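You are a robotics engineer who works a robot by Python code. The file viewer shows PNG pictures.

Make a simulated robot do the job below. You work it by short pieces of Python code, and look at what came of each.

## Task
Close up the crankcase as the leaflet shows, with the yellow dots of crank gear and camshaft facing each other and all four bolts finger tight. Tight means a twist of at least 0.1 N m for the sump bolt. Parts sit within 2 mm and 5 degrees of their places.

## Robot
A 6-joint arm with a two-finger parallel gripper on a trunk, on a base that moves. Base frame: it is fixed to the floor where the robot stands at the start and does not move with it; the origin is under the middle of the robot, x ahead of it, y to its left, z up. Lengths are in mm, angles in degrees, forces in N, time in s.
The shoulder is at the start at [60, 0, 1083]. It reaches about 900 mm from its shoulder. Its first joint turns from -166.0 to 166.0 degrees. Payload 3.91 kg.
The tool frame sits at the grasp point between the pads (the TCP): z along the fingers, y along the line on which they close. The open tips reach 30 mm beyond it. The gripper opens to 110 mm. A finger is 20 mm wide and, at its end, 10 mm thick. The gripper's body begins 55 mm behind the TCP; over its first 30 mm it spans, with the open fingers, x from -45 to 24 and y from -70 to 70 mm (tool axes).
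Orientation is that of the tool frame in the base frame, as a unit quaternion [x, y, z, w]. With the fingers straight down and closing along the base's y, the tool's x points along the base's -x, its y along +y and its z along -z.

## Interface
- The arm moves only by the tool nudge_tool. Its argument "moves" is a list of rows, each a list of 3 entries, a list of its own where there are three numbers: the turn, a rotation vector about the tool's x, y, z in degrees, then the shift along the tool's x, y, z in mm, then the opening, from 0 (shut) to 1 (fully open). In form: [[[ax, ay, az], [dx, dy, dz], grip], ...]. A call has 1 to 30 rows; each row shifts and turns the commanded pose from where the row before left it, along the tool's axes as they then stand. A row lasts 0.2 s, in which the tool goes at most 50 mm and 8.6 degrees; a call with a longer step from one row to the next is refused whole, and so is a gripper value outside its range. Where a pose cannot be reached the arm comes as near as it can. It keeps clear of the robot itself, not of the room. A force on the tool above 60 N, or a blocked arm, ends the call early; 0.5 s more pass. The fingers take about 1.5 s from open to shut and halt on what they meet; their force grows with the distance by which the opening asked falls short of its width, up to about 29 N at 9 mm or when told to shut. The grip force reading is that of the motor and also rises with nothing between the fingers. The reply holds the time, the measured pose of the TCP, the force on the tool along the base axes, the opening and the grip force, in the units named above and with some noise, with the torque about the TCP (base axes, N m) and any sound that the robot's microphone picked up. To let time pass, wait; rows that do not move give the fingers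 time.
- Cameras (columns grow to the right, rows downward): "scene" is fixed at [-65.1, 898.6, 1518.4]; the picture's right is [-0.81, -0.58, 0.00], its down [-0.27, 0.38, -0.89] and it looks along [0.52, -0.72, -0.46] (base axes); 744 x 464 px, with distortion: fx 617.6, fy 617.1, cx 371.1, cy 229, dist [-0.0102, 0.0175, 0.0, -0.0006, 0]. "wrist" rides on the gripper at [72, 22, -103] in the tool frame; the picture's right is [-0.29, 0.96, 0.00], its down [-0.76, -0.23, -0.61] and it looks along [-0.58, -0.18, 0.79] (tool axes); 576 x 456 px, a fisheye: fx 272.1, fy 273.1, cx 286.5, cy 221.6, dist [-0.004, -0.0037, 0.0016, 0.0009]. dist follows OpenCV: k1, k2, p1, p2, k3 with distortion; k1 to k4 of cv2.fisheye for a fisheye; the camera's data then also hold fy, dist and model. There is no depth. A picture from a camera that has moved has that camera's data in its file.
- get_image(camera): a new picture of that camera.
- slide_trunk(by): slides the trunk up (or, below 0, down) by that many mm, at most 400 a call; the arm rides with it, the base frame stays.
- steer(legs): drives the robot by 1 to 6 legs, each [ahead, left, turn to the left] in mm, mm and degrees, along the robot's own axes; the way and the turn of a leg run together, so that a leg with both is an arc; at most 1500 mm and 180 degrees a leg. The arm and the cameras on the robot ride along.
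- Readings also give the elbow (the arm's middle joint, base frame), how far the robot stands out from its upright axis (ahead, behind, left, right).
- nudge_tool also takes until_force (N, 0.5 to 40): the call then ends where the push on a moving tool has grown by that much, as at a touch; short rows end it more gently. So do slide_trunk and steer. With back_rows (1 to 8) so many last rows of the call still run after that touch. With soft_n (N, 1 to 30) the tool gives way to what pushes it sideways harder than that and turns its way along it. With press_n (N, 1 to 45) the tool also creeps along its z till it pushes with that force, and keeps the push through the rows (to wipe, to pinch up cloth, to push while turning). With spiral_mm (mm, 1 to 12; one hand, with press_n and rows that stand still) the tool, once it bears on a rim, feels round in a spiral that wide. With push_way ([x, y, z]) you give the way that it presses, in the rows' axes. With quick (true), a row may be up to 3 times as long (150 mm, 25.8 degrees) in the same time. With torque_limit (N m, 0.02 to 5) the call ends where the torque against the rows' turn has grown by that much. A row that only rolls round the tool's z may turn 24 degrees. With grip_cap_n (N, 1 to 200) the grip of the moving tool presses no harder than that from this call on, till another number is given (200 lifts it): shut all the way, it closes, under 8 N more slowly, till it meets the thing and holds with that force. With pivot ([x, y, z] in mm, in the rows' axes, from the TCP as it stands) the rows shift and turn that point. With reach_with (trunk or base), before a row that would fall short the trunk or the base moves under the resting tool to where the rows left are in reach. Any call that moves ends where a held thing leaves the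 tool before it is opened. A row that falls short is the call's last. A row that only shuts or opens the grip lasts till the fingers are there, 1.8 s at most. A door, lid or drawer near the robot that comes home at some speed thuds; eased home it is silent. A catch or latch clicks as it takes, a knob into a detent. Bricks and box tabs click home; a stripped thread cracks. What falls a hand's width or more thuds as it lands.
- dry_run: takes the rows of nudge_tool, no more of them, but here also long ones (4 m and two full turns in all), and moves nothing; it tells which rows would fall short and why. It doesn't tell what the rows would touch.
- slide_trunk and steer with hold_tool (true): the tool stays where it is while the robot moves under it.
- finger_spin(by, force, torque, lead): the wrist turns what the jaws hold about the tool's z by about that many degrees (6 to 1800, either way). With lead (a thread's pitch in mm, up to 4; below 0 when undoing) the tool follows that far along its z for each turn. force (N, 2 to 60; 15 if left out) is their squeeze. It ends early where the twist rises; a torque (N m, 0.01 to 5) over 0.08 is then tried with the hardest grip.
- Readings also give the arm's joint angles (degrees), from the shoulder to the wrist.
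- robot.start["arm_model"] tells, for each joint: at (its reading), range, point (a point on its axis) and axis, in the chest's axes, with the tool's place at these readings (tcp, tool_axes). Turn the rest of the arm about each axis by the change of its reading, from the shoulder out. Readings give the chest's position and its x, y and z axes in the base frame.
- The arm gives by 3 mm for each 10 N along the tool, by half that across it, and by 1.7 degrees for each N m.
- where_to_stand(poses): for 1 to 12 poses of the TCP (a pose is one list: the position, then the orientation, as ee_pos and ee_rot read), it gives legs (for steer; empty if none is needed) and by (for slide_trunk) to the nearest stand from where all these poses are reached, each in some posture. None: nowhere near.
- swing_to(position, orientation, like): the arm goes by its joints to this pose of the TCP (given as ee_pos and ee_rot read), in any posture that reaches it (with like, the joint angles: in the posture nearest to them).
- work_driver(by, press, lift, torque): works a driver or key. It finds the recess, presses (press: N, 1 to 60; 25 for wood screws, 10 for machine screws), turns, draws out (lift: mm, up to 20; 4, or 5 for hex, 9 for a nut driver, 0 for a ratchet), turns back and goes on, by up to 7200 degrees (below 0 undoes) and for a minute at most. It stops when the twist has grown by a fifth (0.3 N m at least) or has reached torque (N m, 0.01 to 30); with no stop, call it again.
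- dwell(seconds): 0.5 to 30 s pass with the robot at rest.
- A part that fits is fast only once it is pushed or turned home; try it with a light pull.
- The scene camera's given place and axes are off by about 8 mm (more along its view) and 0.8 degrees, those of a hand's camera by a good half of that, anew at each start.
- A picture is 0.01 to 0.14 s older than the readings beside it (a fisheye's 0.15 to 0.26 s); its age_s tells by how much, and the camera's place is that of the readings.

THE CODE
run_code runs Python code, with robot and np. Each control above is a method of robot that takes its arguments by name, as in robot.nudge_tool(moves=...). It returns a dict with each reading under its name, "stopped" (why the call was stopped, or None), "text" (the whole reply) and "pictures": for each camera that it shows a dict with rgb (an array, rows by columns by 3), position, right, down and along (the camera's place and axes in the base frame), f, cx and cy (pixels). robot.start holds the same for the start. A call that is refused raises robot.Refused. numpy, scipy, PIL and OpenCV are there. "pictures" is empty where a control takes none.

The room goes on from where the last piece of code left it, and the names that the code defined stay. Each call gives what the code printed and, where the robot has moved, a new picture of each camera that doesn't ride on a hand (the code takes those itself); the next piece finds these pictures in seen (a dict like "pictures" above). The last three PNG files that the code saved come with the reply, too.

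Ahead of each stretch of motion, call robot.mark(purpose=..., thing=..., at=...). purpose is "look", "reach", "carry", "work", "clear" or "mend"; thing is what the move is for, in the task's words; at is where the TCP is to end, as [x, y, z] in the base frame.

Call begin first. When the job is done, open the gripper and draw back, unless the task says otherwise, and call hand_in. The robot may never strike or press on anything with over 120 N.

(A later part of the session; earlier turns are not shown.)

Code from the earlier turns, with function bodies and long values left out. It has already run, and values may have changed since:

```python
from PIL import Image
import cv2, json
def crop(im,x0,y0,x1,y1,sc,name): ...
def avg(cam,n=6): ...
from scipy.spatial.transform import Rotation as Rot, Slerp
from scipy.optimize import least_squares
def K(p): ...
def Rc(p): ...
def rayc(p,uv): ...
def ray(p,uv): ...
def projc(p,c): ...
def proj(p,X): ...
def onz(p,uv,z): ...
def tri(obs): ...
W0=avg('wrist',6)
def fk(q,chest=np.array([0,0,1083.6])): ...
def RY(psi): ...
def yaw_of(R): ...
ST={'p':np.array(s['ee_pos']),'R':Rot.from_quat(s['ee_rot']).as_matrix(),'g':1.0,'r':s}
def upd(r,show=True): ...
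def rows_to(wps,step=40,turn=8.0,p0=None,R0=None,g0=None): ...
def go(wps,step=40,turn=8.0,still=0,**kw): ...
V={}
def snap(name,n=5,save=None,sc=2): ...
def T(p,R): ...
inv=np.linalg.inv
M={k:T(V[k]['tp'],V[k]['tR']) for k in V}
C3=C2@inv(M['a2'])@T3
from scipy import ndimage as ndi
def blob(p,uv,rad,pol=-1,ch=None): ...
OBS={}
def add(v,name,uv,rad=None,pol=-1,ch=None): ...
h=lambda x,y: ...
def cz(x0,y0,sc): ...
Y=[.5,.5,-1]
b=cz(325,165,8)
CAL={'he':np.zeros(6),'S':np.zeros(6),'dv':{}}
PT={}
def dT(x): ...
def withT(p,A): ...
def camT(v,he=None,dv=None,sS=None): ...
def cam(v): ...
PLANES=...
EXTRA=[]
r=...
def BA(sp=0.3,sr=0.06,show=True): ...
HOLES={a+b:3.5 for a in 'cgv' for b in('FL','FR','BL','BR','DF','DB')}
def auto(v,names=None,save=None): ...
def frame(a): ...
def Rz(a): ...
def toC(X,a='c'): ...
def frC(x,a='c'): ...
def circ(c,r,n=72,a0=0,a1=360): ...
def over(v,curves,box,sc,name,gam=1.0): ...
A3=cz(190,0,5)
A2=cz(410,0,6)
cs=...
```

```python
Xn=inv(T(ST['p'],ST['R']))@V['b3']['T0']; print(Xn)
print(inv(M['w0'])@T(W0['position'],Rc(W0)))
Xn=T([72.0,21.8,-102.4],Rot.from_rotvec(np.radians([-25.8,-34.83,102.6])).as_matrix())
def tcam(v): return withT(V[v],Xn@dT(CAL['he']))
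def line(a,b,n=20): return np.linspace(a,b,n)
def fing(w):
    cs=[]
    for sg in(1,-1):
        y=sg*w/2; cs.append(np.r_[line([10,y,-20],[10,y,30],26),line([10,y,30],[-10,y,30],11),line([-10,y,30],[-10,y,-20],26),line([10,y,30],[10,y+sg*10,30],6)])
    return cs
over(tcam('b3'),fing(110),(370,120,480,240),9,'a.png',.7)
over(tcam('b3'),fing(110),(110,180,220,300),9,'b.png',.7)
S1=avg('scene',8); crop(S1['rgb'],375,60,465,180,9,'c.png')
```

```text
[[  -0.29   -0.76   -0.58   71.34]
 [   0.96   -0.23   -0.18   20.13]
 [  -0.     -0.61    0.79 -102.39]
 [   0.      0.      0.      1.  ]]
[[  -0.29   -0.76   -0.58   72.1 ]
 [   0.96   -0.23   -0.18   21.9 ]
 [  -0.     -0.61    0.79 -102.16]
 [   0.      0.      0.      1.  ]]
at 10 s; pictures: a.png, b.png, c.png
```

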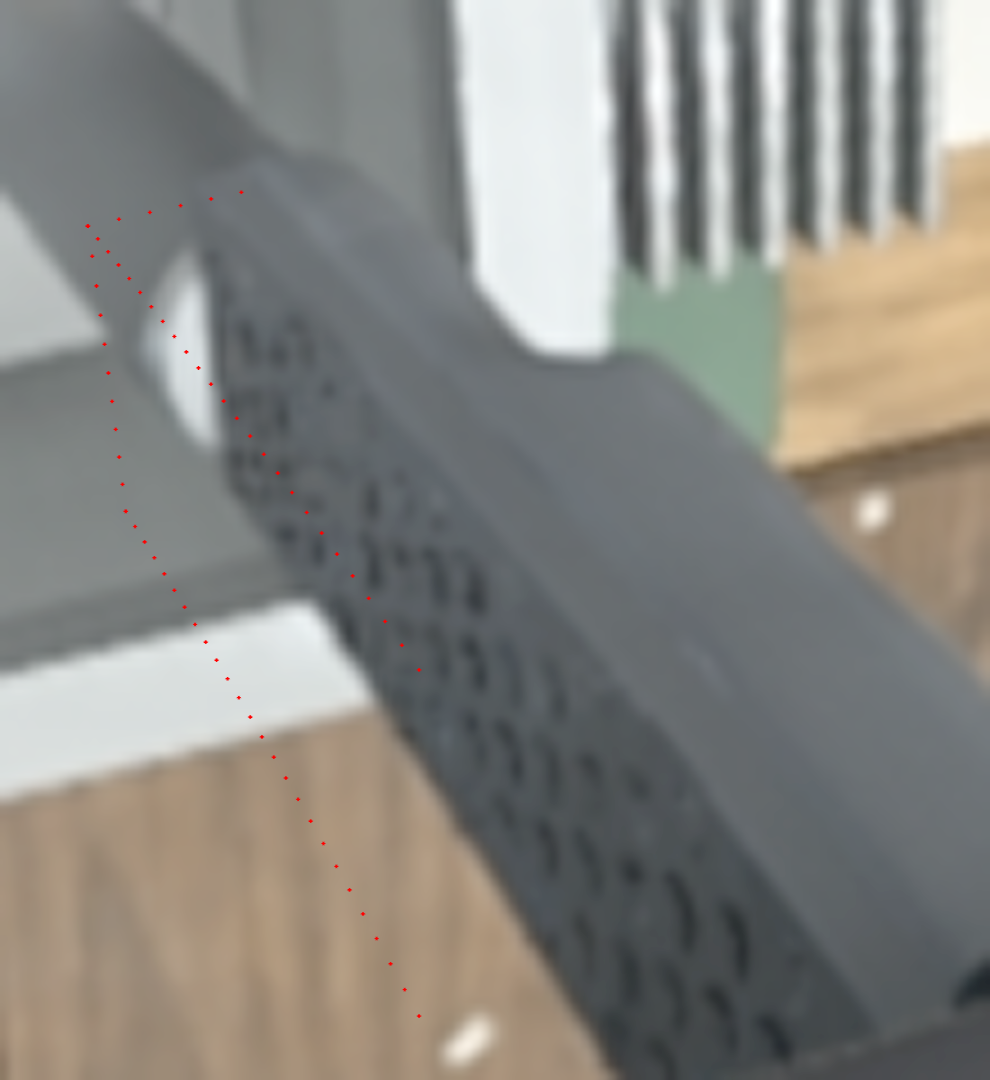

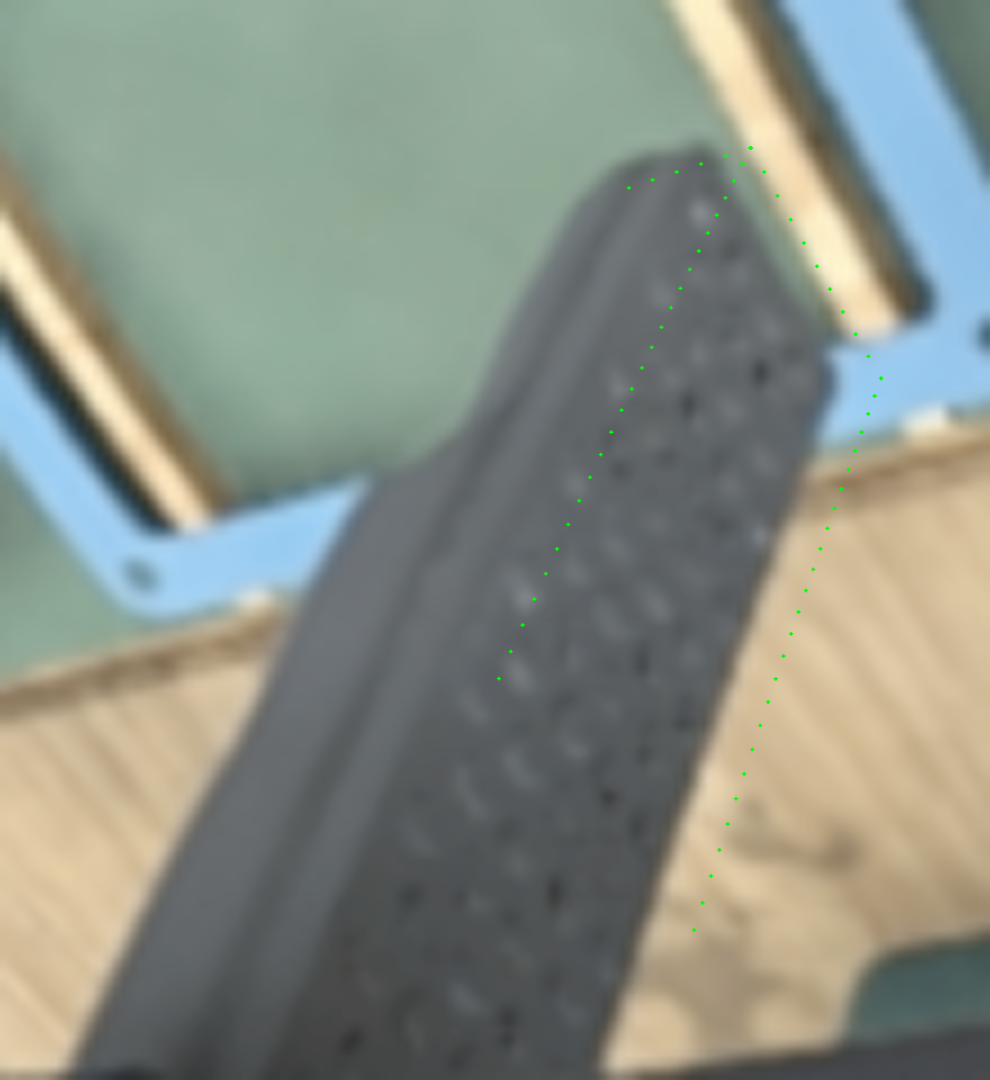

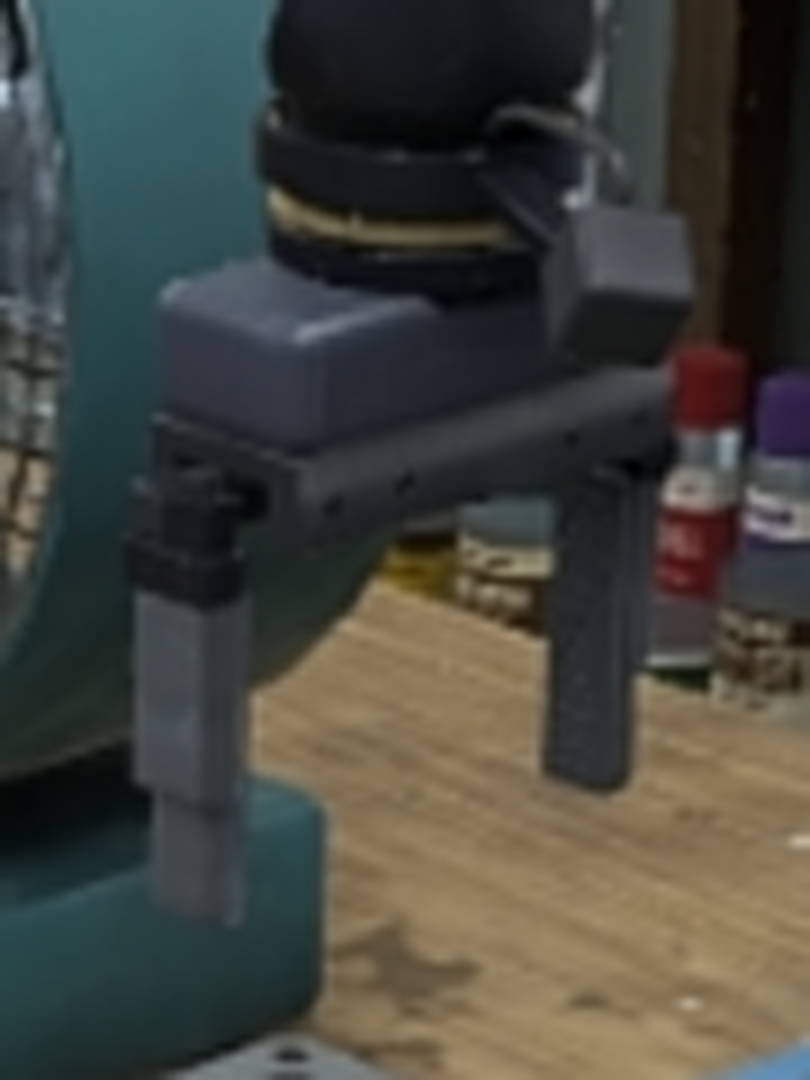

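```python
fa=cz(370,120,9);fb=cz(110,180,9);fc=cz(375,60,9)
Tt=camT('b3')@inv(Xn@dT(CAL['he'])); print(Tt[:3,3])
for n,o in {'L+':(fa(197,190),fc(250,915)),'R+':(fb(712,148),fc(612,795)),'R-':(fb(835,378),fc(543,783))}.items():
    X,e=tri([(cam('b3'),o[0]),(cam('S'),o[1])]); print(n,(inv(Tt)@np.r_[X,1])[:3],e)
tc=tcam('b3')
for z in(15,20,25,30):
    print(z,[onz(tc,u,z) for u in(fa(197,190),fa(228,488),fb(712,148),fb(835,378))])
S1c=withT(S1,camT('S'))
over(S1c,[c@Tt[:3,:3].T+Tt[:3,3] for c in fing(110)],(375,100,465,180),12,'c.png');
```

```text
[ 543.09  -89.69 1087.21]
L+ [16.54 58.39 19.4 ] [array([-1.27, -1.39]), array([-0.4 , -0.26])]
R+ [ 15.82 -53.62  21.46] [array([-2.49, -0.95]), array([-0.76,  0.03])]
R- [ -5.72 -55.59  25.17] [array([-0.59, -0.3 ]), array([-0.2 , -0.02])]
15 [array([17.7 , 57.62, 15.  ]), array([-0.78, 57.53, 15.  ]), array([ 17.77, -48.62,  15.  ]), array([  0.19, -49.18,  15.  ])]
20 [array([15.38, 59.15, 20.  ]), array([-3.89, 59.05, 20.  ]), array([ 15.46, -51.62,  20.  ]), array([ -2.88, -52.2 ,  20.  ])]
25 [array([13.05, 60.67, 25.  ]), array([-7.  , 60.57, 25.  ]), array([ 13.14, -54.62,  25.  ]), array([ -5.94, -55.22,  25.  ])]
30 [array([10.73, 62.2 , 30.  ]), array([-10.11,  62.1 ,  30.  ]), array([ 10.82, -57.62,  30.  ]), array([ -9.01, -58.25,  30.  ])]
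at 10 s; pictures: c.png
```

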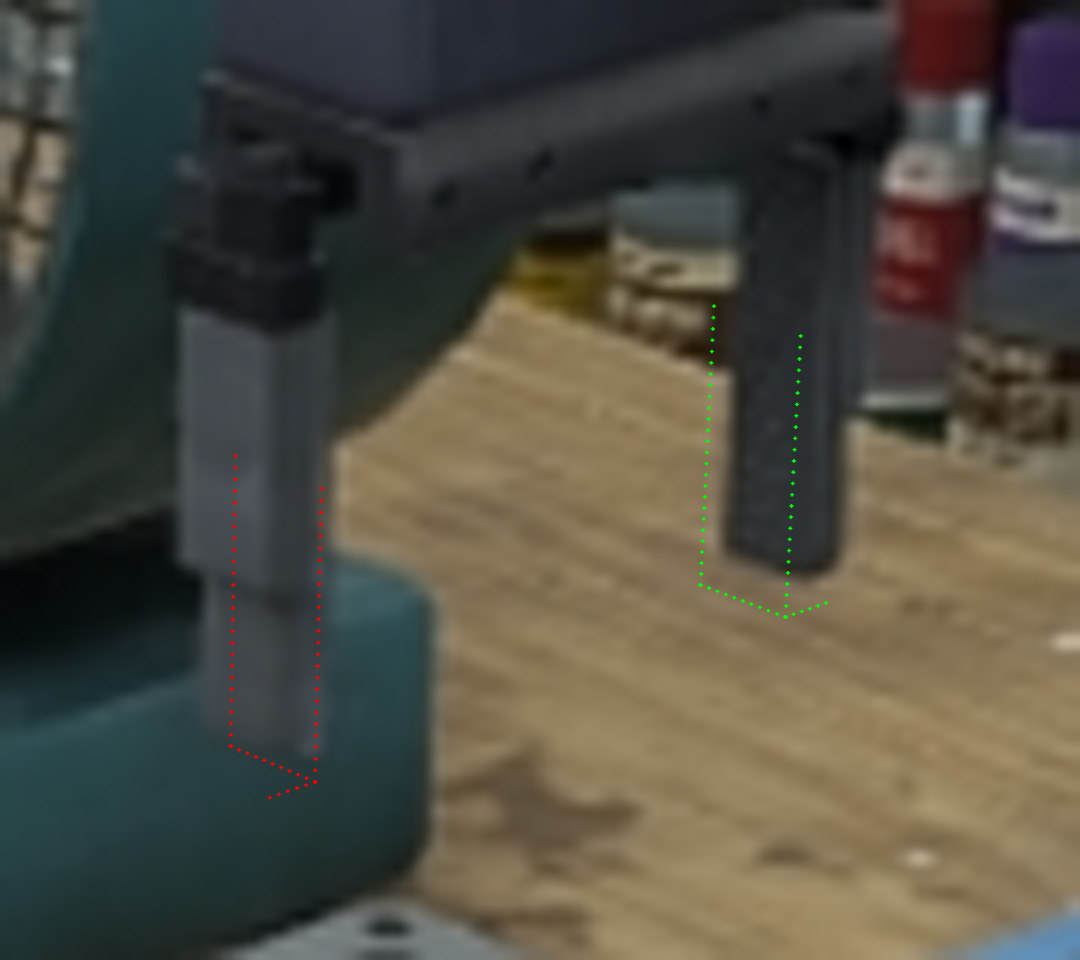

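```python
import inspect
FOBS=[(110,1,1,fa(197,190)),(110,-1,1,fa(228,488)),(110,1,-1,fb(712,148)),(110,-1,-1,fb(835,378))]
def exf(he,P):
    A=Xn@dT(he); X=np.array([[9.6*sx,sy*(w/2+0.7),30] for w,sx,sy,_ in FOBS])
    return (projc(W0,(X-A[:3,3])@A[:3,:3])-np.array([o[3] for o in FOBS])).ravel()/0.7
EXTRA[:]=[exf]
HEP=np.array([4,4,10,.4,.4,.4])
def BA(sp=0.6,sr=0.1,show=True):
    names=sorted({n for v,n in OBS if sum(1 for a,b in OBS if b==n)>=2}); views=[v for v in V if V[v]['model']=='fisheye' and any(a==v and n in names for a,n in OBS)]
    X0=[PT[n] if n in PT else tri([(cam(v),uv) for (v,m),uv in OBS.items() if m==n])[0] for n in names]
    byv={}
    for (v,n),uv in OBS.items():
        if n in names: byv.setdefault(v,[]).append((names.index(n),uv))
    nv=len(views); sg=np.array([[5]*3+[.5]*3 if V[v].get('loose') else [sp]*3+[sr]*3 for v in views])
    def f(x,parts=False):
        he=x[:6];sS=x[6:12];dv=x[12:12+6*nv].reshape(-1,6);X=x[12+6*nv:].reshape(-1,3);out=[];d={}
        for v,l in byv.items():
            A=camT(v,he,dv[views.index(v)] if v in views else None,sS)
            e=projc(V[v],(X[[i for i,_ in l]]-A[:3,3])@A[:3,:3])-np.array([u for _,u in l]); out.append(e.ravel()/0.15); d[v]=e
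        if parts: return d
        out+=[he/HEP,sS/np.array([8,8,20,.7,.7,.7]),(dv/sg).ravel()]
        for pl in PLANES:
            z=np.array([X[names.index(n),2] for n in pl if n in names]); 
            if len(z): out.append((z-z.mean())/0.15)
        for ex in EXTRA: out.append(ex(he,dict(zip(names,X))))
        return np.concatenate(out)
    x0=np.r_[CAL['he'],CAL['S'],np.ravel([CAL['dv'].get(v,np.zeros(6)) for v in views]),np.ravel(X0)]
    o=least_squares(f,x0,loss='soft_l1',f_scale=2,x_scale='jac',max_nfev=40); x=o.x
    CAL['he']=x[:6];CAL['S']=x[6:12];CAL['dv']=dict(zip(views,x[12:12+6*nv].reshape(-1,6)))
    PT.update(dict(zip(names,x[12+6*nv:].reshape(-1,3))))
    sd=np.sqrt(np.diag(inv(o.jac.T@o.jac)))
    print('cost %.1f'%o.cost,'n',len(o.fun)-len(x),'he',x[:6],'+-',sd[:6],'S',x[6:12])
    for v,e in f(x,True).items():
        print(v,'rms %.2f'%np.sqrt((e**2).mean()),CAL['dv'].get(v),[(names[i],np.round(ee,1).tolist()) for (i,_),ee in zip(byv[v],e) if np.linalg.norm(ee)>.5])
    if show:
        for n,ss in zip(names,sd[12+6*nv:].reshape(-1,3)):
            if show is True or n in show: print(n,PT[n],ss)
BA(show=False); print(frame('c'),(Xn@dT(CAL['he']))[:3,3],exf(CAL['he'],0)*.7)
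X,e=tri([(cam('a3'),A3(859,8)),(cam('S'),b(708,803))]); print(X,toC(X),e)
d=onz(cam('S'),b(777,802),X[2])-X; print(d,np.degrees(np.arctan2(d[1],d[0]))-frame('c')[1])
print('mat speck',tri([(cam('a3'),A3(19,133)),(cam('a2'),A2(19,70))]))
print(toC(PT['gov']),toC(PT['camtop']),toC(PT['camdot']))
CG=X
```

```text
cost 14.5 n 105 he [-1.89 -0.77 11.34  0.11  0.18  0.01] +- [0.45 0.39 0.57 0.13 0.15 0.14] S [ 0.28  4.7  12.45 -0.93 -0.43 -0.1 ]
a3 rms 0.06 [-4.99  0.11  1.69 -0.01  0.01 -0.16] []
a2 rms 0.05 [ 1.44  0.89  0.58  0.12  0.11 -0.  ] []
a1 rms 0.04 [-1.59  2.07 -0.12  0.2   0.07 -0.16] []
S rms 0.07 None []
b3 rms 0.06 [ 0.07 -0.02 -0.05 -0.    0.    0.04] []
(array([580.98, -68.45, 955.35]), np.float64(-12.615354274116932)) [ 66.53  18.16 -92.94] [-0.14 -0.01 -0.07 -0.26 -0.54 -0.26  0.85  0.57]
[471.86  30.41 882.55] [-128.08   72.64  -72.8 ] [array([-0.09, -0.06]), array([-0.06, -0.01])]
[-13.26 -10.15   0.  ] -129.95164127009173
mat speck (array([ 405.64, -134.95,  870.3 ]), [array([0.04, 0.2 ]), array([ 0.  , -0.21])])
[-142.34   -9.69  -59.18] [-130.31 -294.1    -0.57] [-164.72 -306.35  -37.87]
at 10 s; pictures: none, as the robot has not moved
```

```python
CMD={'T':C3.copy()}
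def go(wps,step=40,turn=8.0,still=3,**kw):
    rows=rows_to(wps,step,turn,CMD['T'][:3,3],CMD['T'][:3,:3]); rows+=[[[0,0,0],[0,0,0],rows[-1][2]]]*still
    return run(rows,**kw)
def run(rows,**kw):
    r=robot.nudge_tool(moves=rows,**kw); ST['g']=rows[-1][2]; upd(r)
    A=CMD['T']
    for a,d,g in rows: A=A@T(d,Rot.from_rotvec(np.radians(a)).as_matrix())
    CMD['T']=A
    print('    cmd',A[:3,3],'meas-cmd',ST['p']-A[:3,3],np.degrees(Rot.from_matrix(ST['R']@A[:3,:3].T).as_rotvec()))
    if r['stopped']: CMD['T']=T(ST['p'],ST['R'])
    return r
def tool(v): return camT(v)@inv(Xn@dT(CAL['he']))
def pose(A): return '%s yaw %.2f lean %s'%(A[:3,3],yaw_of(A[:3,:3]),np.degrees(A[:2,2]))
robot.mark(purpose='reach',thing='crank gear',at=[472,30,905])
r=go([([490,5,1030],4,0.62),([472,30.4,960],10.4,0.62)])
snap('c1',8,'a.png'); auto('c1'); print(pose(tool('c1')))
```

```text
t 11.4 pos [473.5, 33.2, 958.4] yaw 10.33 lean [ 0.03 -0.34] F [0.2, 0.6, 0.4] T [0.03, 0.0, 0.02] w 67.9 ff 0.1 stop: None
    {'mean force': [-0.1, 0.43, -0.62], 'joint angles': [-23.1, 38.6, 0.0, 87.3, -0.4, 54.1, 13.3], "joints allow a turn about the tool's z of": [160.0, -180.0]}
    cmd [472.   30.4 960. ] meas-cmd [ 1.5  2.8 -1.6] [-0.34 -0.03 -0.07]
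c1 [('gFL', [0.4, -0.5]), ('gDF', [0.1, -0.6]), ('gov', [1.5, -1.5])]
[472.5   31.8  958.87] yaw 10.29 lean [ 0.09 -0.28]
at 11 s; pictures: scene, a.png
```

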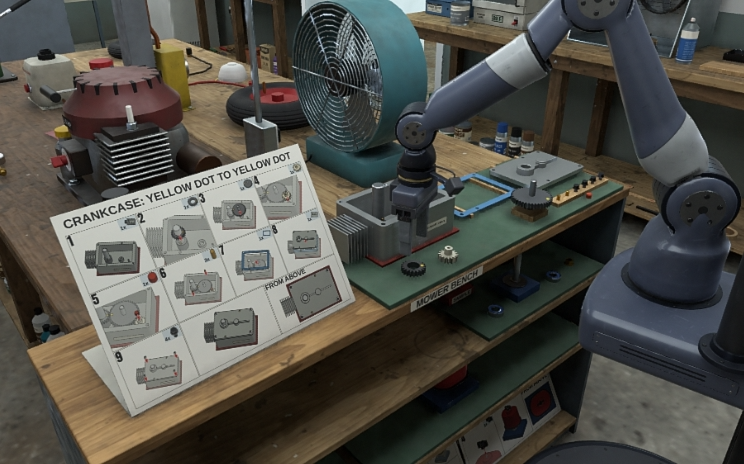

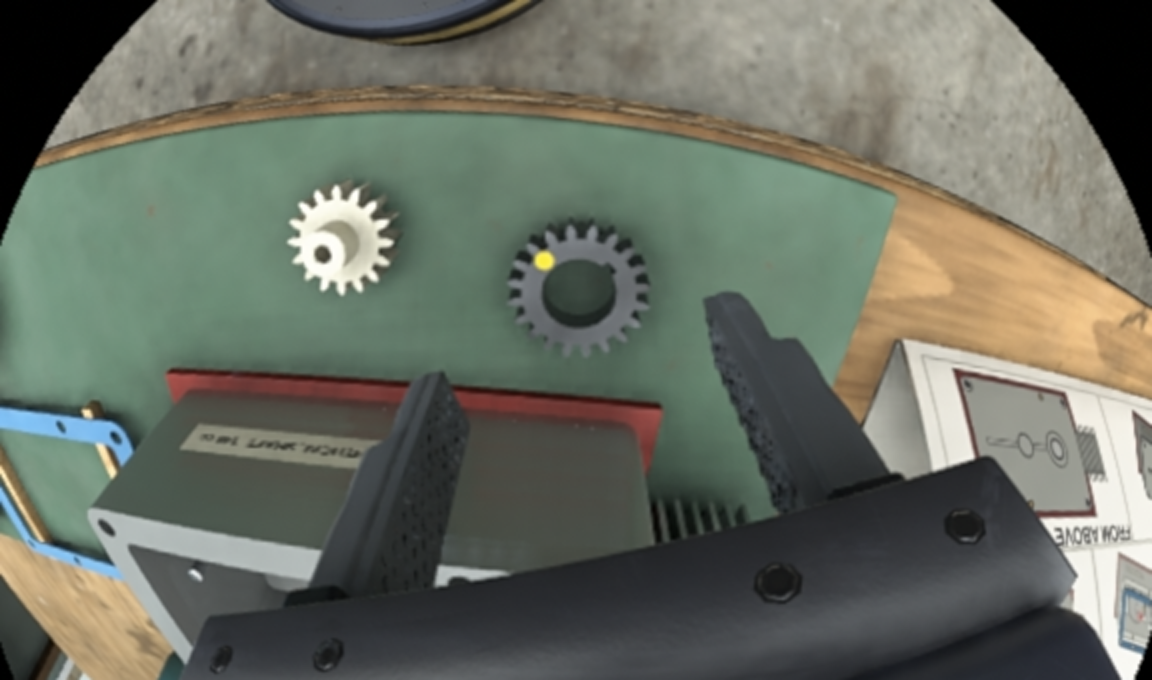

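```python
add('c1','cFR',h(107,527),4); add('c1','gBL',h(76,560),1.8)
add('b3','cFR',(203.9,114.3),4.5); add('b3','cFL',proj(cam('b3'),PT['cFL'])[0],4.5)
add('c1','pin',h(195,574),3.3,1); add('b3','pin',cz(230,80,7)(116,355),2.7,1); add('a3','pin',A3(312,654),2.7,1); add('a2','pin',A2(487,764)); add('S','pin',b(850,268))
crop(V['c1']['rgb'],135,80,335,190,7,'a.png')
over(tcam('c1'),fing(67.9+1.4),(170,135,420,300),6,'b.png',.7)
BA(show=['pin','gov','cFR','cFL']); print(frame('c'),(Xn@dT(CAL['he']))[:3,3],exf(CAL['he'],0)*.7)
```

```text
c1 cFR [ 52.75 263.4 ] [ 4.28 11.2 ] moved 0.5
c1 gBL [ 37.91 279.8 ] [2.09 3.45] moved 0.2
b3 cFR [203.3  114.94] [8.76 9.43] moved 0.9
b3 cFL [418.08  58.15] [8.7  9.46] moved 0.1
c1 pin [ 97.53 286.78] [3.24 8.1 ] moved 0.3
b3 pin [246.02 130.12] [5.09 5.27] moved 0.2
a3 pin [252.11 130.15] [5.   5.19] moved 0.3
cost 995.4 n 126 he [-2.13 -1.08 11.24 -0.02  0.26  0.09] +- [0.41 0.36 0.56 0.12 0.13 0.13] S [-1.28  6.62  7.27 -0.9  -0.4  -0.03]
a3 rms 0.06 [-4.74  0.05  1.89  0.07 -0.07 -0.16] []
a2 rms 0.09 [ 0.68  0.28  0.96  0.14  0.01 -0.02] []
a1 rms 0.05 [-3.1   1.36 -0.07  0.27 -0.07 -0.16] []
S rms 0.09 None []
b3 rms 0.09 [ 0.34 -0.02  0.15  0.07 -0.08  0.05] []
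c1 rms 17.15 [-0.18 -0.05 -0.27 -0.09  0.11  0.01] [('gBL', [57.4, 15.2])]
cFL [538.74  38.71 954.  ] [0.77 0.63 1.07]
cFR [ 497.09 -147.17  954.08] [0.72 0.8  1.06]
gov [439.91 -46.48 894.05] [0.6  0.59 1.29]
pin [ 531.07 -125.53  946.44] [0.77 0.74 1.09]
(array([581.54, -68.46, 954.02]), np.float64(-12.678281935941378)) [ 66.89  18.02 -92.82] [-0.18 -0.04 -0.13 -0.35 -0.51 -0.14  0.91  0.63]
at 11 s; pictures: a.png, b.png
```

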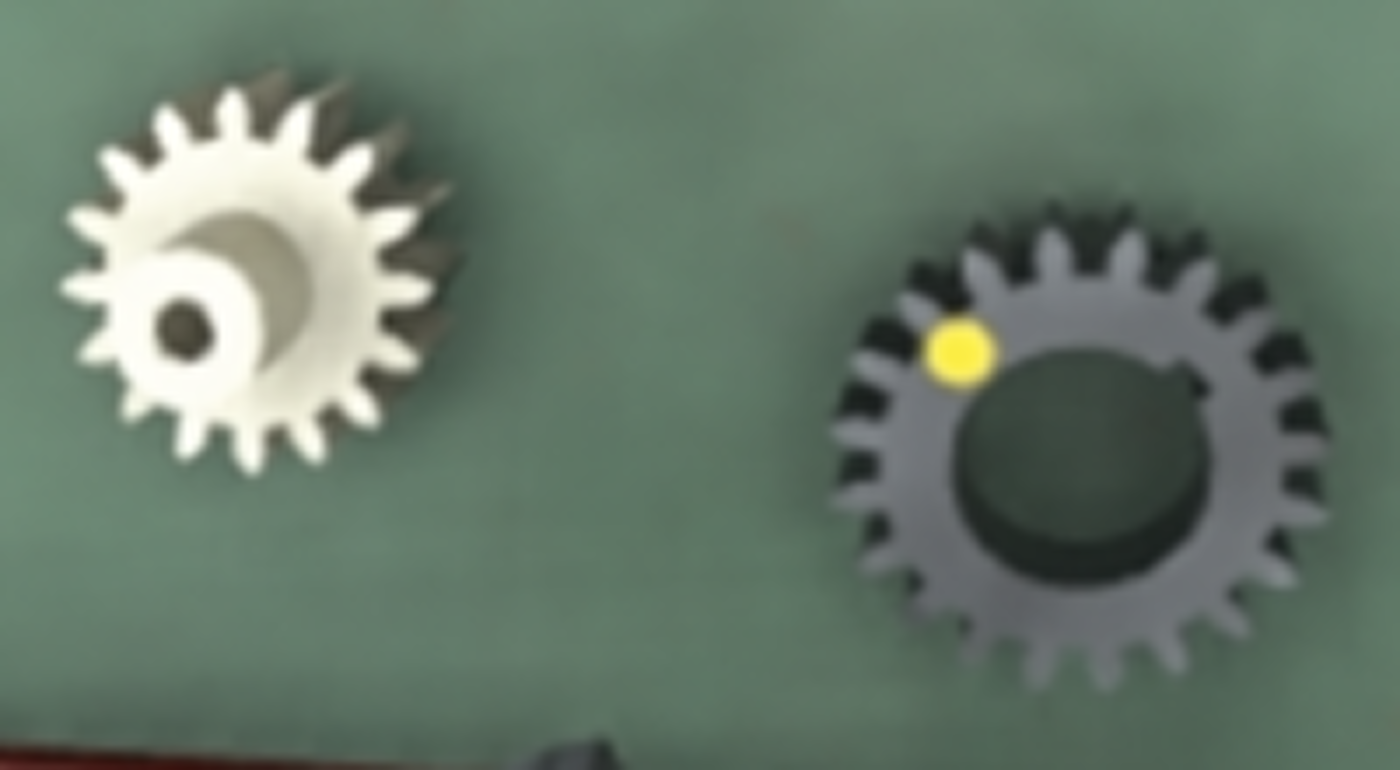

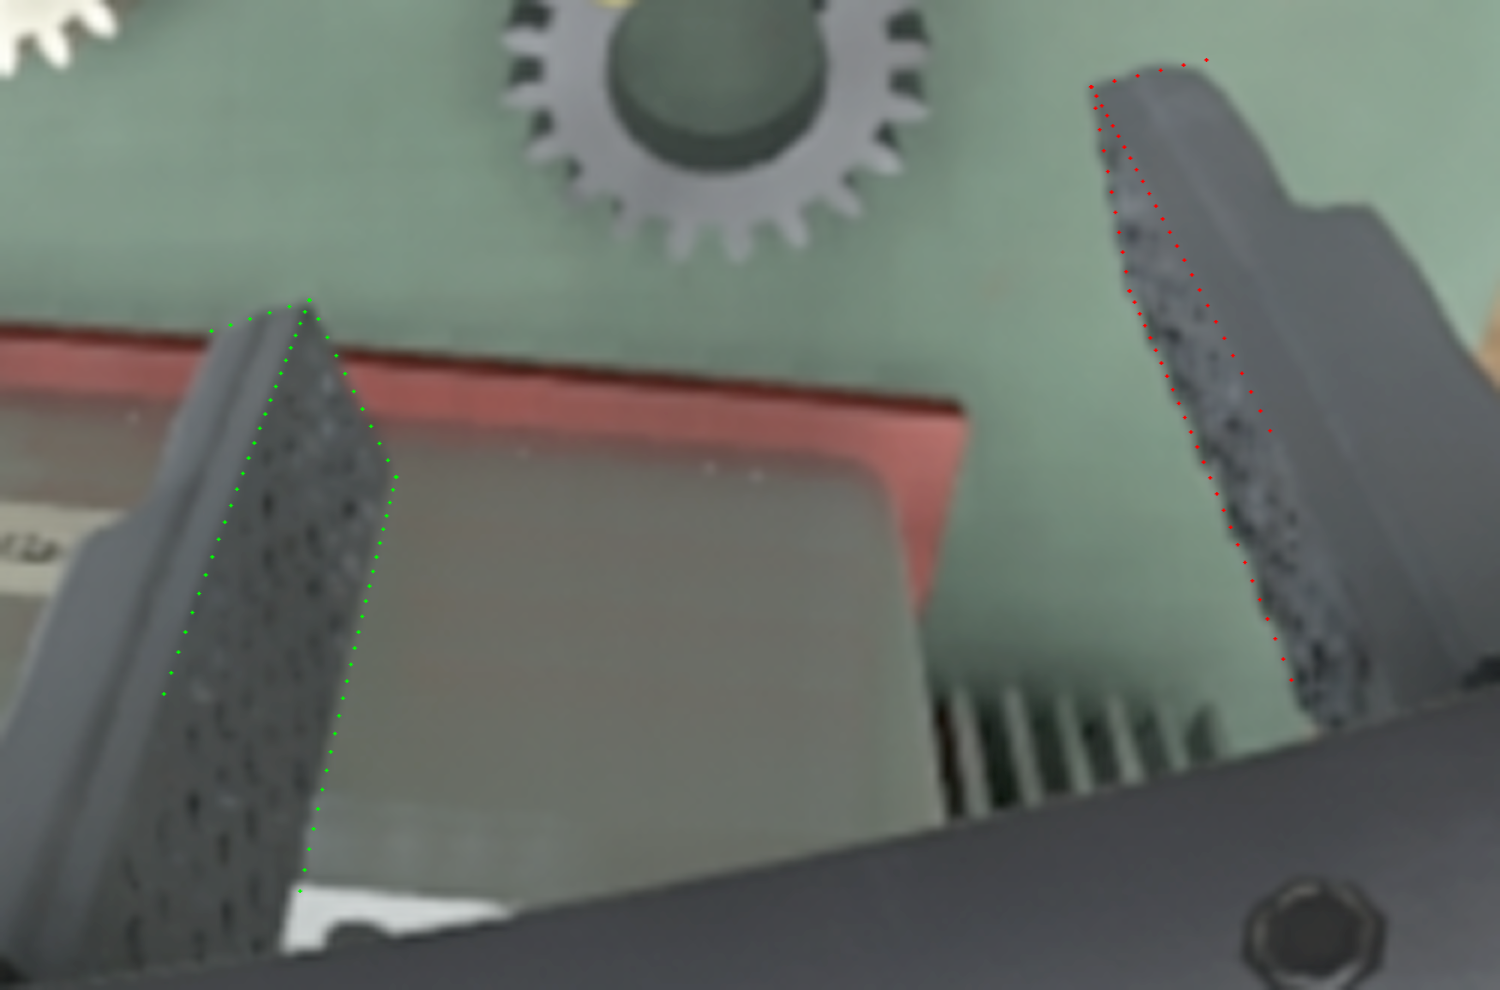

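```python
OBS[('c1','gDB')]=OBS.pop(('c1','gBL'))
f6=cz(170,135,6)
FOBS+=[(67.9,1,1,f6(1090,87)),(67.9,-1,1,f6(1127,282)),(67.9,1,-1,f6(310,303)),(67.9,-1,-1,f6(395,470))]
def samp(p,X,ch=None):
    im=p['rgb'].astype(float); g=im.mean(2) if ch is None else im@np.array(ch,float); uv=proj(p,X)
    return ndi.map_coordinates(g,[uv[:,1],uv[:,0]],order=1,mode='nearest')
def fitcirc(p,c,r,pol,ch=None,w=2.0,arcs=((0,360),),fixr=False,it=3):
    """pol=+1: brighter outside"""
    c=np.array(c,float)
    for k in range(it):
        pts=[];ws=[]
        rs=np.arange(r-w,r+w,0.05)
        for a0,a1 in arcs:
          for a in np.arange(a0,a1,6):
            d=np.array([np.cos(np.radians(a)),np.sin(np.radians(a)),0]); X=c+rs[:,None]*d
            dv=ndi.gaussian_filter1d(samp(p,X,ch),6,order=1,mode='nearest'); dv=np.abs(dv) if pol==0 else pol*dv
            pts.append(X[np.argmax(dv),:2]); ws.append(max(dv.max(),0))
        pts=np.array(pts); ws=np.minimum(np.array(ws)/np.median(ws),1)
        o=least_squares(lambda x:np.r_[ws*(np.linalg.norm(pts-x[:2],axis=1)-x[2]),(x[2]-r)*(100 if fixr else 0)],np.r_[c[:2],r],loss='cauchy',f_scale=.15)
        c[:2]=o.x[:2]; r=o.x[2]
    return c,r,np.median(np.abs(o.fun))
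def phase(p,c,r,N,ch=None,a0=0,a1=360,sg=1):
    a1=a0+np.floor((a1-a0)*N/360+1e-6)*360/N
    a=np.radians(np.arange(a0,a1,.25)); v=samp(p,np.array(c)+r*np.c_[np.cos(a),np.sin(a),0*a],ch)*sg; z=((v-v.mean())*np.exp(1j*N*a)).mean()
    return np.degrees(np.angle(z))/N,abs(z)
def ortho(p,c,half,sc,name=None,ang=0,gam=1):
    g=np.arange(-half,half,1/sc); xx,yy=np.meshgrid(g,g); L=np.c_[-yy.ravel(),-xx.ravel(),0*xx.ravel()]@Rz(ang).T+c
    uv=proj(p,L).astype(np.float32).reshape(len(g),len(g),2); im=cv2.remap(p['rgb'],uv[...,0],uv[...,1],cv2.INTER_CUBIC); im=(255*(im/255.)**gam).astype(np.uint8)
    if name: Image.fromarray(im).save(name)
    return im
ang=lambda d: np.degrees(np.arctan2(d[1],d[0]))
BA(show=['pin','gov']); print(frame('c'),(Xn@dT(CAL['he']))[:3,3])
for z in(880,882,884):
    print(z,fitcirc(cam('c1'),[472,30.4,z],12.8,1),fitcirc(cam('b3'),[472,30.4,z],12.8,1,arcs=((-100,60),)))
c0,r0,_=fitcirc(cam('c1'),[472,30.4,882],12.8,1)
dot=onz(cam('c1'),blob(V['c1'],h(544,260),5,1,Y)[0],882.3); print(dot-c0,ang(dot-c0),phase(cam('c1'),c0,22,20,[1,-1,1]))
```

```text
cost 29.6 n 134 he [-2.11 -0.67 11.23  0.09  0.26  0.09] +- [0.35 0.31 0.45 0.11 0.13 0.12] S [-0.88  6.29  5.41 -0.92 -0.42 -0.06]
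a3 rms 0.07 [-4.81 -0.15  1.63 -0.02 -0.04 -0.19] []
a2 rms 0.10 [ 0.22  0.24  0.87  0.06  0.04 -0.04] [('pin', [-0.5, -0.3])]
a1 rms 0.05 [-4.06  1.28  0.06  0.17 -0.02 -0.18] []
S rms 0.08 None []
b3 rms 0.06 [ 0.31 -0.12 -0.06  0.01 -0.05  0.01] []
c1 rms 0.13 [-0.23  0.05 -0.04 -0.    0.07  0.04] []
gov [439.79 -46.49 894.15] [0.55 0.56 1.22]
pin [ 531.15 -125.61  946.22] [0.72 0.72 1.  ]
(array([581.64, -68.35, 953.96]), np.float64(-12.639063748189898)) [ 66.58  17.95 -93.08]
880 (array([472.23,  31.82, 880.  ]), np.float64(12.61790299713738), np.float64(0.05843085384075941)) (array([472.03,  31.66, 880.  ]), np.float64(12.352675418105509), np.float64(0.07331139503902584))
882 (array([471.44,  31.9 , 882.  ]), np.float64(12.47324525239261), np.float64(0.08756431432689459)) (array([472.34,  30.92, 882.  ]), np.float64(12.046356066795099), np.float64(0.07062393262531774))
884 (array([470.64,  31.97, 884.  ]), np.float64(12.323290455190126), np.float64(0.08489973326145872)) (array([472.24,  30.46, 884.  ]), np.float64(12.145925163665353), np.float64(0.10338107448749242))
[-13.28  -9.76   0.3 ] -143.68213376417896 (np.float64(0.4813387153750147), np.float64(18.964267733978694))
at 11 s; pictures: none, as the robot has not moved
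```

```python
BI={'p':np.zeros(3),'R':np.eye(3)}
def setbias(v):
    A=tool(v); BI['p']=A[:3,3]-CMD['T'][:3,3]; BI['R']=A[:3,:3]@CMD['T'][:3,:3].T; print('tool',pose(A),'bias',BI['p'],np.degrees(Rot.from_matrix(BI['R']).as_rotvec()))
def W(p,psi,g=None,step=None):
    R=RY(psi) if np.isscalar(psi) else psi
    w=(np.array(p,float)-BI['p'],BI['R'].T@R,g); return w+(step,) if step else w
Z=[0,0,0]
def grip(g,n=2,**kw): return run([[Z,Z,g]]*(1+n),**kw)
setbias('c1')
r=go([W([472.0,31.8,915],9.5,0.56,25),W([472.0,31.8,903],9.5,0.56,8)],still=2)
snap('c2',5); print(pose(tool('c2')))
c2,r2,_=fitcirc(cam('c2'),[472,31.8,880.5],12.6,0); print(c2,r2,_, (inv(tool('c2'))@np.r_[c2,1])[:3])
over('c2',[circ(c2,r2,36)],(190,120,400,260),6,'a.png',.7);
```

```text
tool [472.51  31.71 958.94] yaw 10.30 lean [ 0.11 -0.21] bias [ 0.51  1.31 -1.06] [-0.21 -0.11 -0.1 ]
t 12.7 pos [471.9, 30.7, 903.9] yaw 9.76 lean [-0.02  0.23] F [0.4, -0.1, 0.0] T [-0.03, 0.01, 0.02] w 62.1 ff 0.1 stop: None
    {'mean force': [-0.26, 0.06, -0.37], 'joint angles': [-22.8, 44.5, 0.0, 89.1, 0.3, 46.3, 13.1], "joints allow a turn about the tool's z of": [160.0, -180.0]}
    cmd [471.49  30.49 904.06] meas-cmd [ 0.41  0.21 -0.16] [ 0.02 -0.09  0.16]
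[470.94  31.66 904.54] yaw 9.76 lean [-0.01  0.3 ]
[472.4   32.06 880.5 ] 12.745922415611503 0.044882839817315744 [-1.5   0.02 24.04]
at 13 s; pictures: scene, a.png
```

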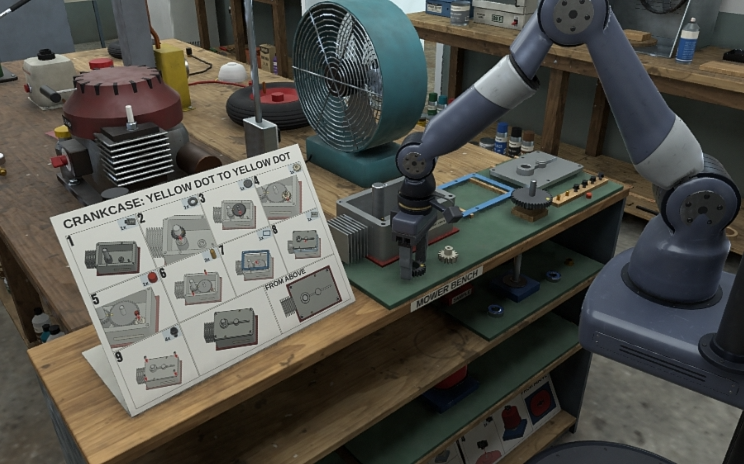

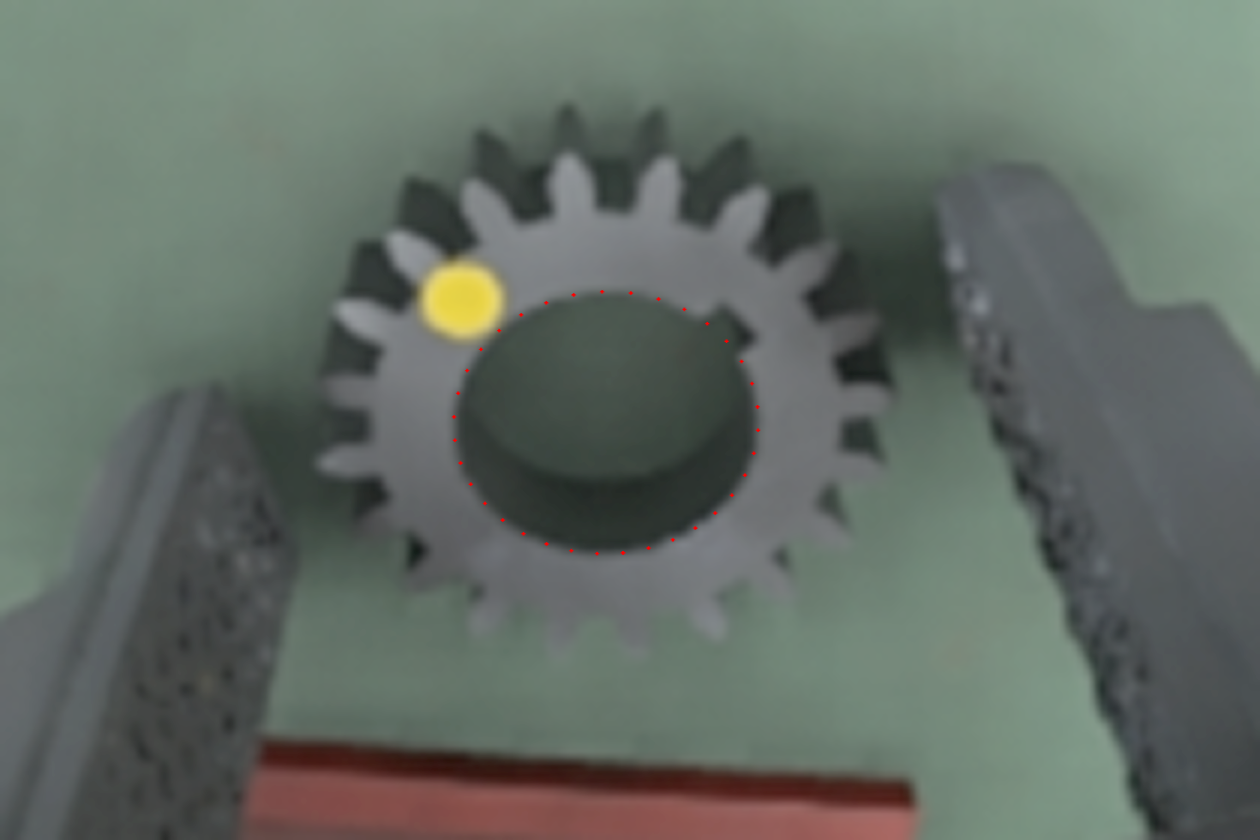

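```python
r=run([[Z,[-1.0,0,1.3],0.56],[Z,Z,0.0],[Z,Z,0.0]])
snap('c3',5); c3,r3,_=fitcirc(cam('c3'),[472,31.8,880.5],12.6,0); GT=(inv(tool('c3'))@np.r_[c3,1])[:3]; print(c3,r3,_,GT)
assert 42<r['gripper_width']<50
sh=frC([0,50,0]); print(sh)
robot.mark(purpose='carry',thing='crank gear',at=[sh[0],sh[1],951])
BI['p']=np.zeros(3); BI['R']=np.eye(3)
r=go([W([473,31,960],10,0,25),W([500,20,1030],22,0),W([560,-5,1056],42,0),W([sh[0],sh[1],1046],50.36,0,20)])
snap('c4',8,'a.png'); auto('c4'); print(pose(tool('c4')))
```

```text
t 13.8 pos [473.1, 32.6, 903.2] yaw 9.76 lean [-0.01  0.11] F [0.3, -0.2, 0.4] T [-0.01, 0.05, 0.0] w 46.9 ff 28.8 stop: None
    {'mean force': [-0.03, -0.23, 0.31], 'joint angles': [-22.9, 44.9, 0.0, 88.7, 0.2, 46.4, 13.2], "joints allow a turn about the tool's z of": [160.0, -180.0]}
    cmd [472.47  30.66 902.76] meas-cmd [0.63 1.94 0.44] [-0.1  -0.1   0.16]
[472.4  31.  880.5] 12.680294271693636 0.05084435855802738 [ 0.05 -0.49 21.83]
[592.58 -19.56 953.96]
t 16.7 pos [592.9, -20.7, 1045.5] yaw 50.31 lean [ 0.2  -0.16] F [-1.8, 0.3, -0.8] T [0.01, -0.04, -0.01] w 46.9 ff 28.6 stop: None
    {'mean force': [0.34, -0.18, -0.91], 'joint angles': [-13.2, 45.0, 0.0, 58.9, -0.2, 75.8, -37.0], "joints allow a turn about the tool's z of": [210.0, -130.0]}
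    cmd [ 592.58  -19.56 1046.  ] meas-cmd [ 0.32 -1.14 -0.5 ] [-0.16 -0.2  -0.05]
c4 [('cDF', [-0.5, -1.1]), ('cDB', [-1.3, -0.6]), ('gBL', [-0.8, -0.5])]
[ 592.49  -21.65 1045.53] yaw 50.33 lean [ 0.19 -0.25]
at 17 s; pictures: scene, a.png
```

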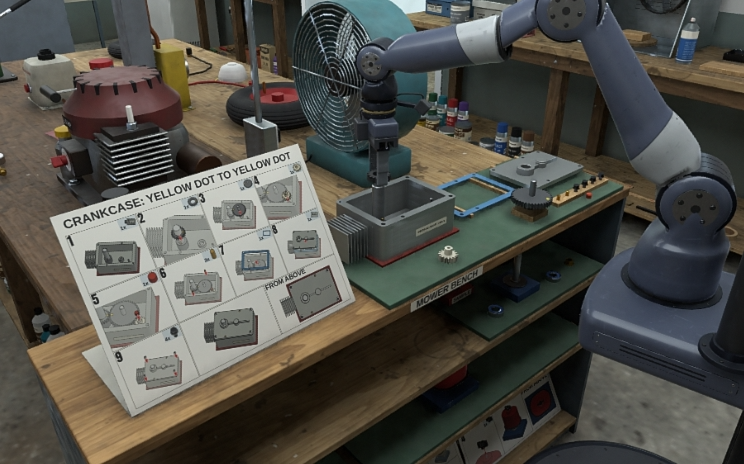

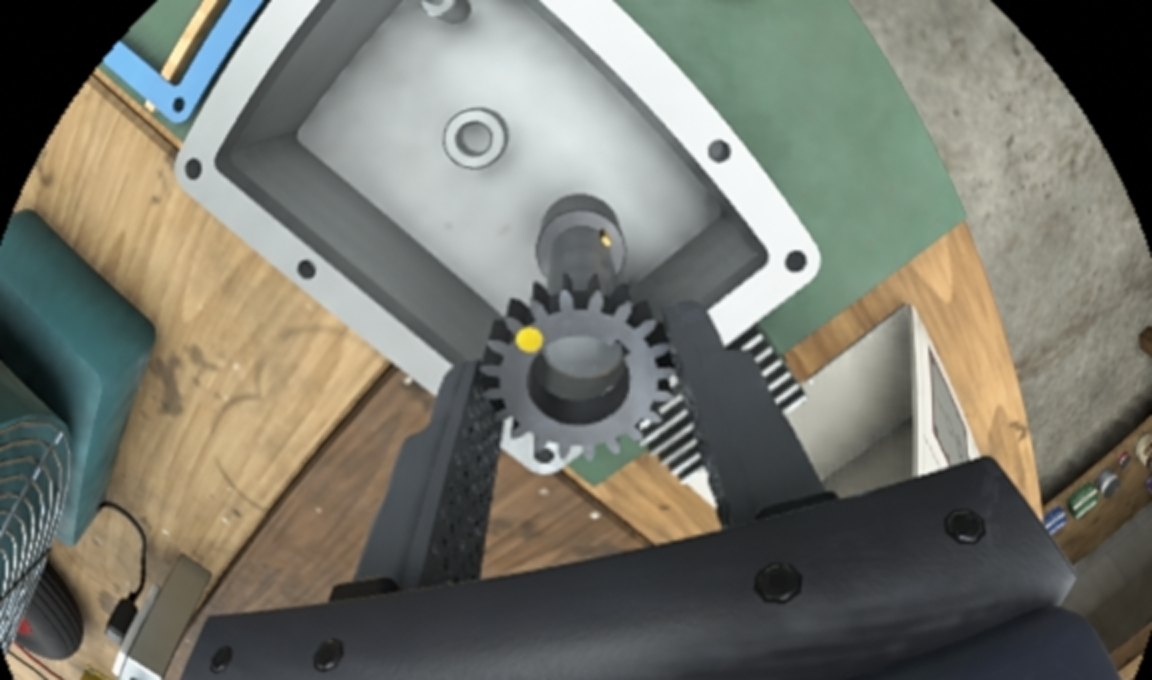

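```python
add('c4','cBR',h(193,168),4.5); add('c4','cFL',h(796,261),5)
for v,uv,rad in(('c4',h(475,138),8.5),('b3',cz(230,80,7)(547,367),6.3),('a3',A3(615,661),6.5),('a2',A2(506,806),4.3)): add(v,'bore',uv,rad)
BA(show=['bore','pin']); print(frame('c'),(Xn@dT(CAL['he']))[:3,3]); print(toC(PT['bore']),toC(PT['pin']),[toC(PT['c'+k])[:2] for k in('FL','FR','BL','BR','DF','DB')])
p=cam('c4'); tc=tcam('c4')
for z in (21,22,23): print('gear',fitcirc(tc,[0,0,z],12.7,0))
g,rg,_=fitcirc(tc,[0,0,22],12.7,0); Tt=tool('c4'); G=(Tt@np.r_[g,1])[:3]
dot=onz(p,blob(p,h(529,340),7,1,Y)[0],G[2]+.3); print('G',toC(G),'dot',ang(dot-G)-frame('c')[1],phase(p,G,21,20,a0=-190,a1=-60))
ks=[(cam(v),blob(V[v],uv,2.5,1,Y)[0]) for v,uv in(('c4',h(606,240)),('b3',cz(230,80,7)(1001,249)))]+[(cam('a2'),A2(808,773))]
print('key',toC(tri(ks)[0]),tri(ks)[1])
for z in(-40,-38,-36): 
    c_,r_,e_=fitcirc(p,frC([0,50,z]),18,0,arcs=((-220,-60),),w=1.2); print('shoulder',toC(c_),r_,e_)
over('c4',[circ(G,rg,36),circ(frC([0,50,47]),11,36),circ(frC([0,50,-38]),18,36),circ(frC([0,50,-38]),12.5,36),line(frC([-14,50,-38]),frC([-14,50,-26]),5)],(230,90,350,240),8,'a.png',.7);
```

```text
c4 cBR [96.28 84.01] [ 8.1  10.64] moved 0.3
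c4 cFL [397.43 130.26] [10.18 11.07] moved 0.3
c4 bore [236.74  68.96] [17.95 19.15] moved 0.6
b3 bore [307.07 131.6 ] [13.25 15.09] moved 0.8
a3 bore [312.59 131.96] [13.28 14.68] moved 0.2
a2 bore [493.74 133.36] [ 6.81 11.23] moved 0.6
cost 34.9 n 149 he [-2.19 -0.6  11.33  0.11  0.29  0.12] +- [0.33 0.28 0.44 0.09 0.12 0.11] S [-1.03  6.04  5.89 -0.92 -0.4  -0.03]
a3 rms 0.07 [-5.18 -0.13  1.48 -0.06 -0.06 -0.18] []
a2 rms 0.10 [-0.04  0.17  0.75  0.04  0.   -0.04] [('pin', [-0.5, -0.3])]
a1 rms 0.05 [-4.36  1.08 -0.1   0.15 -0.05 -0.18] []
S rms 0.08 None []
b3 rms 0.08 [-0.04 -0.07 -0.22 -0.03 -0.07  0.02] []
c1 rms 0.13 [-0.45  0.09 -0.23 -0.02  0.03  0.04] []
c4 rms 0.07 [0.21 0.23 0.66 0.04 0.03 0.  ] []
bore [577.63 -84.73 893.51] [0.68 0.51 1.13]
pin [ 531.03 -125.99  946.31] [0.58 0.57 0.9 ]
(array([581.52, -68.77, 954.09]), np.float64(-12.674395833203665)) [ 66.5   17.83 -93.04]
[ -0.29 -16.43 -60.58] [-36.7  -66.91  -7.78] [array([-65.39,  95.32]), array([-65.17, -95.48]), array([65.51, 95.53]), array([ 65.06, -95.36]), array([-67.37,  45.12]), array([ 67.15, -30.23])]
gear (array([ 0.53, -0.33, 21.  ]), np.float64(12.61195514853511), np.float64(0.048343776976254915))
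gear (array([-0.06, -0.49, 22.  ]), np.float64(12.722261305764398), np.float64(0.04825114556009602))
gear (array([-0.64, -0.65, 23.  ]), np.float64(12.830156024645248), np.float64(0.04908217851091834))
G [ 1.08 48.68 69.02] dot -89.90143258711132 (np.float64(5.485242783539415), np.float64(22.622481954605256))
key [-13.68  50.   -24.79] [array([ 0.19, -0.04]), array([-0.03, -0.03]), array([-0.03,  0.12])]
shoulder [  1.02  50.71 -40.  ] 18.939566720138185 0.13591964762457803
shoulder [  0.61  50.26 -38.  ] 18.796765792084052 0.13067277134491218
shoulder [  0.43  50.67 -36.  ] 19.34474482626777 0.09444528122962581
at 17 s; pictures: a.png
```

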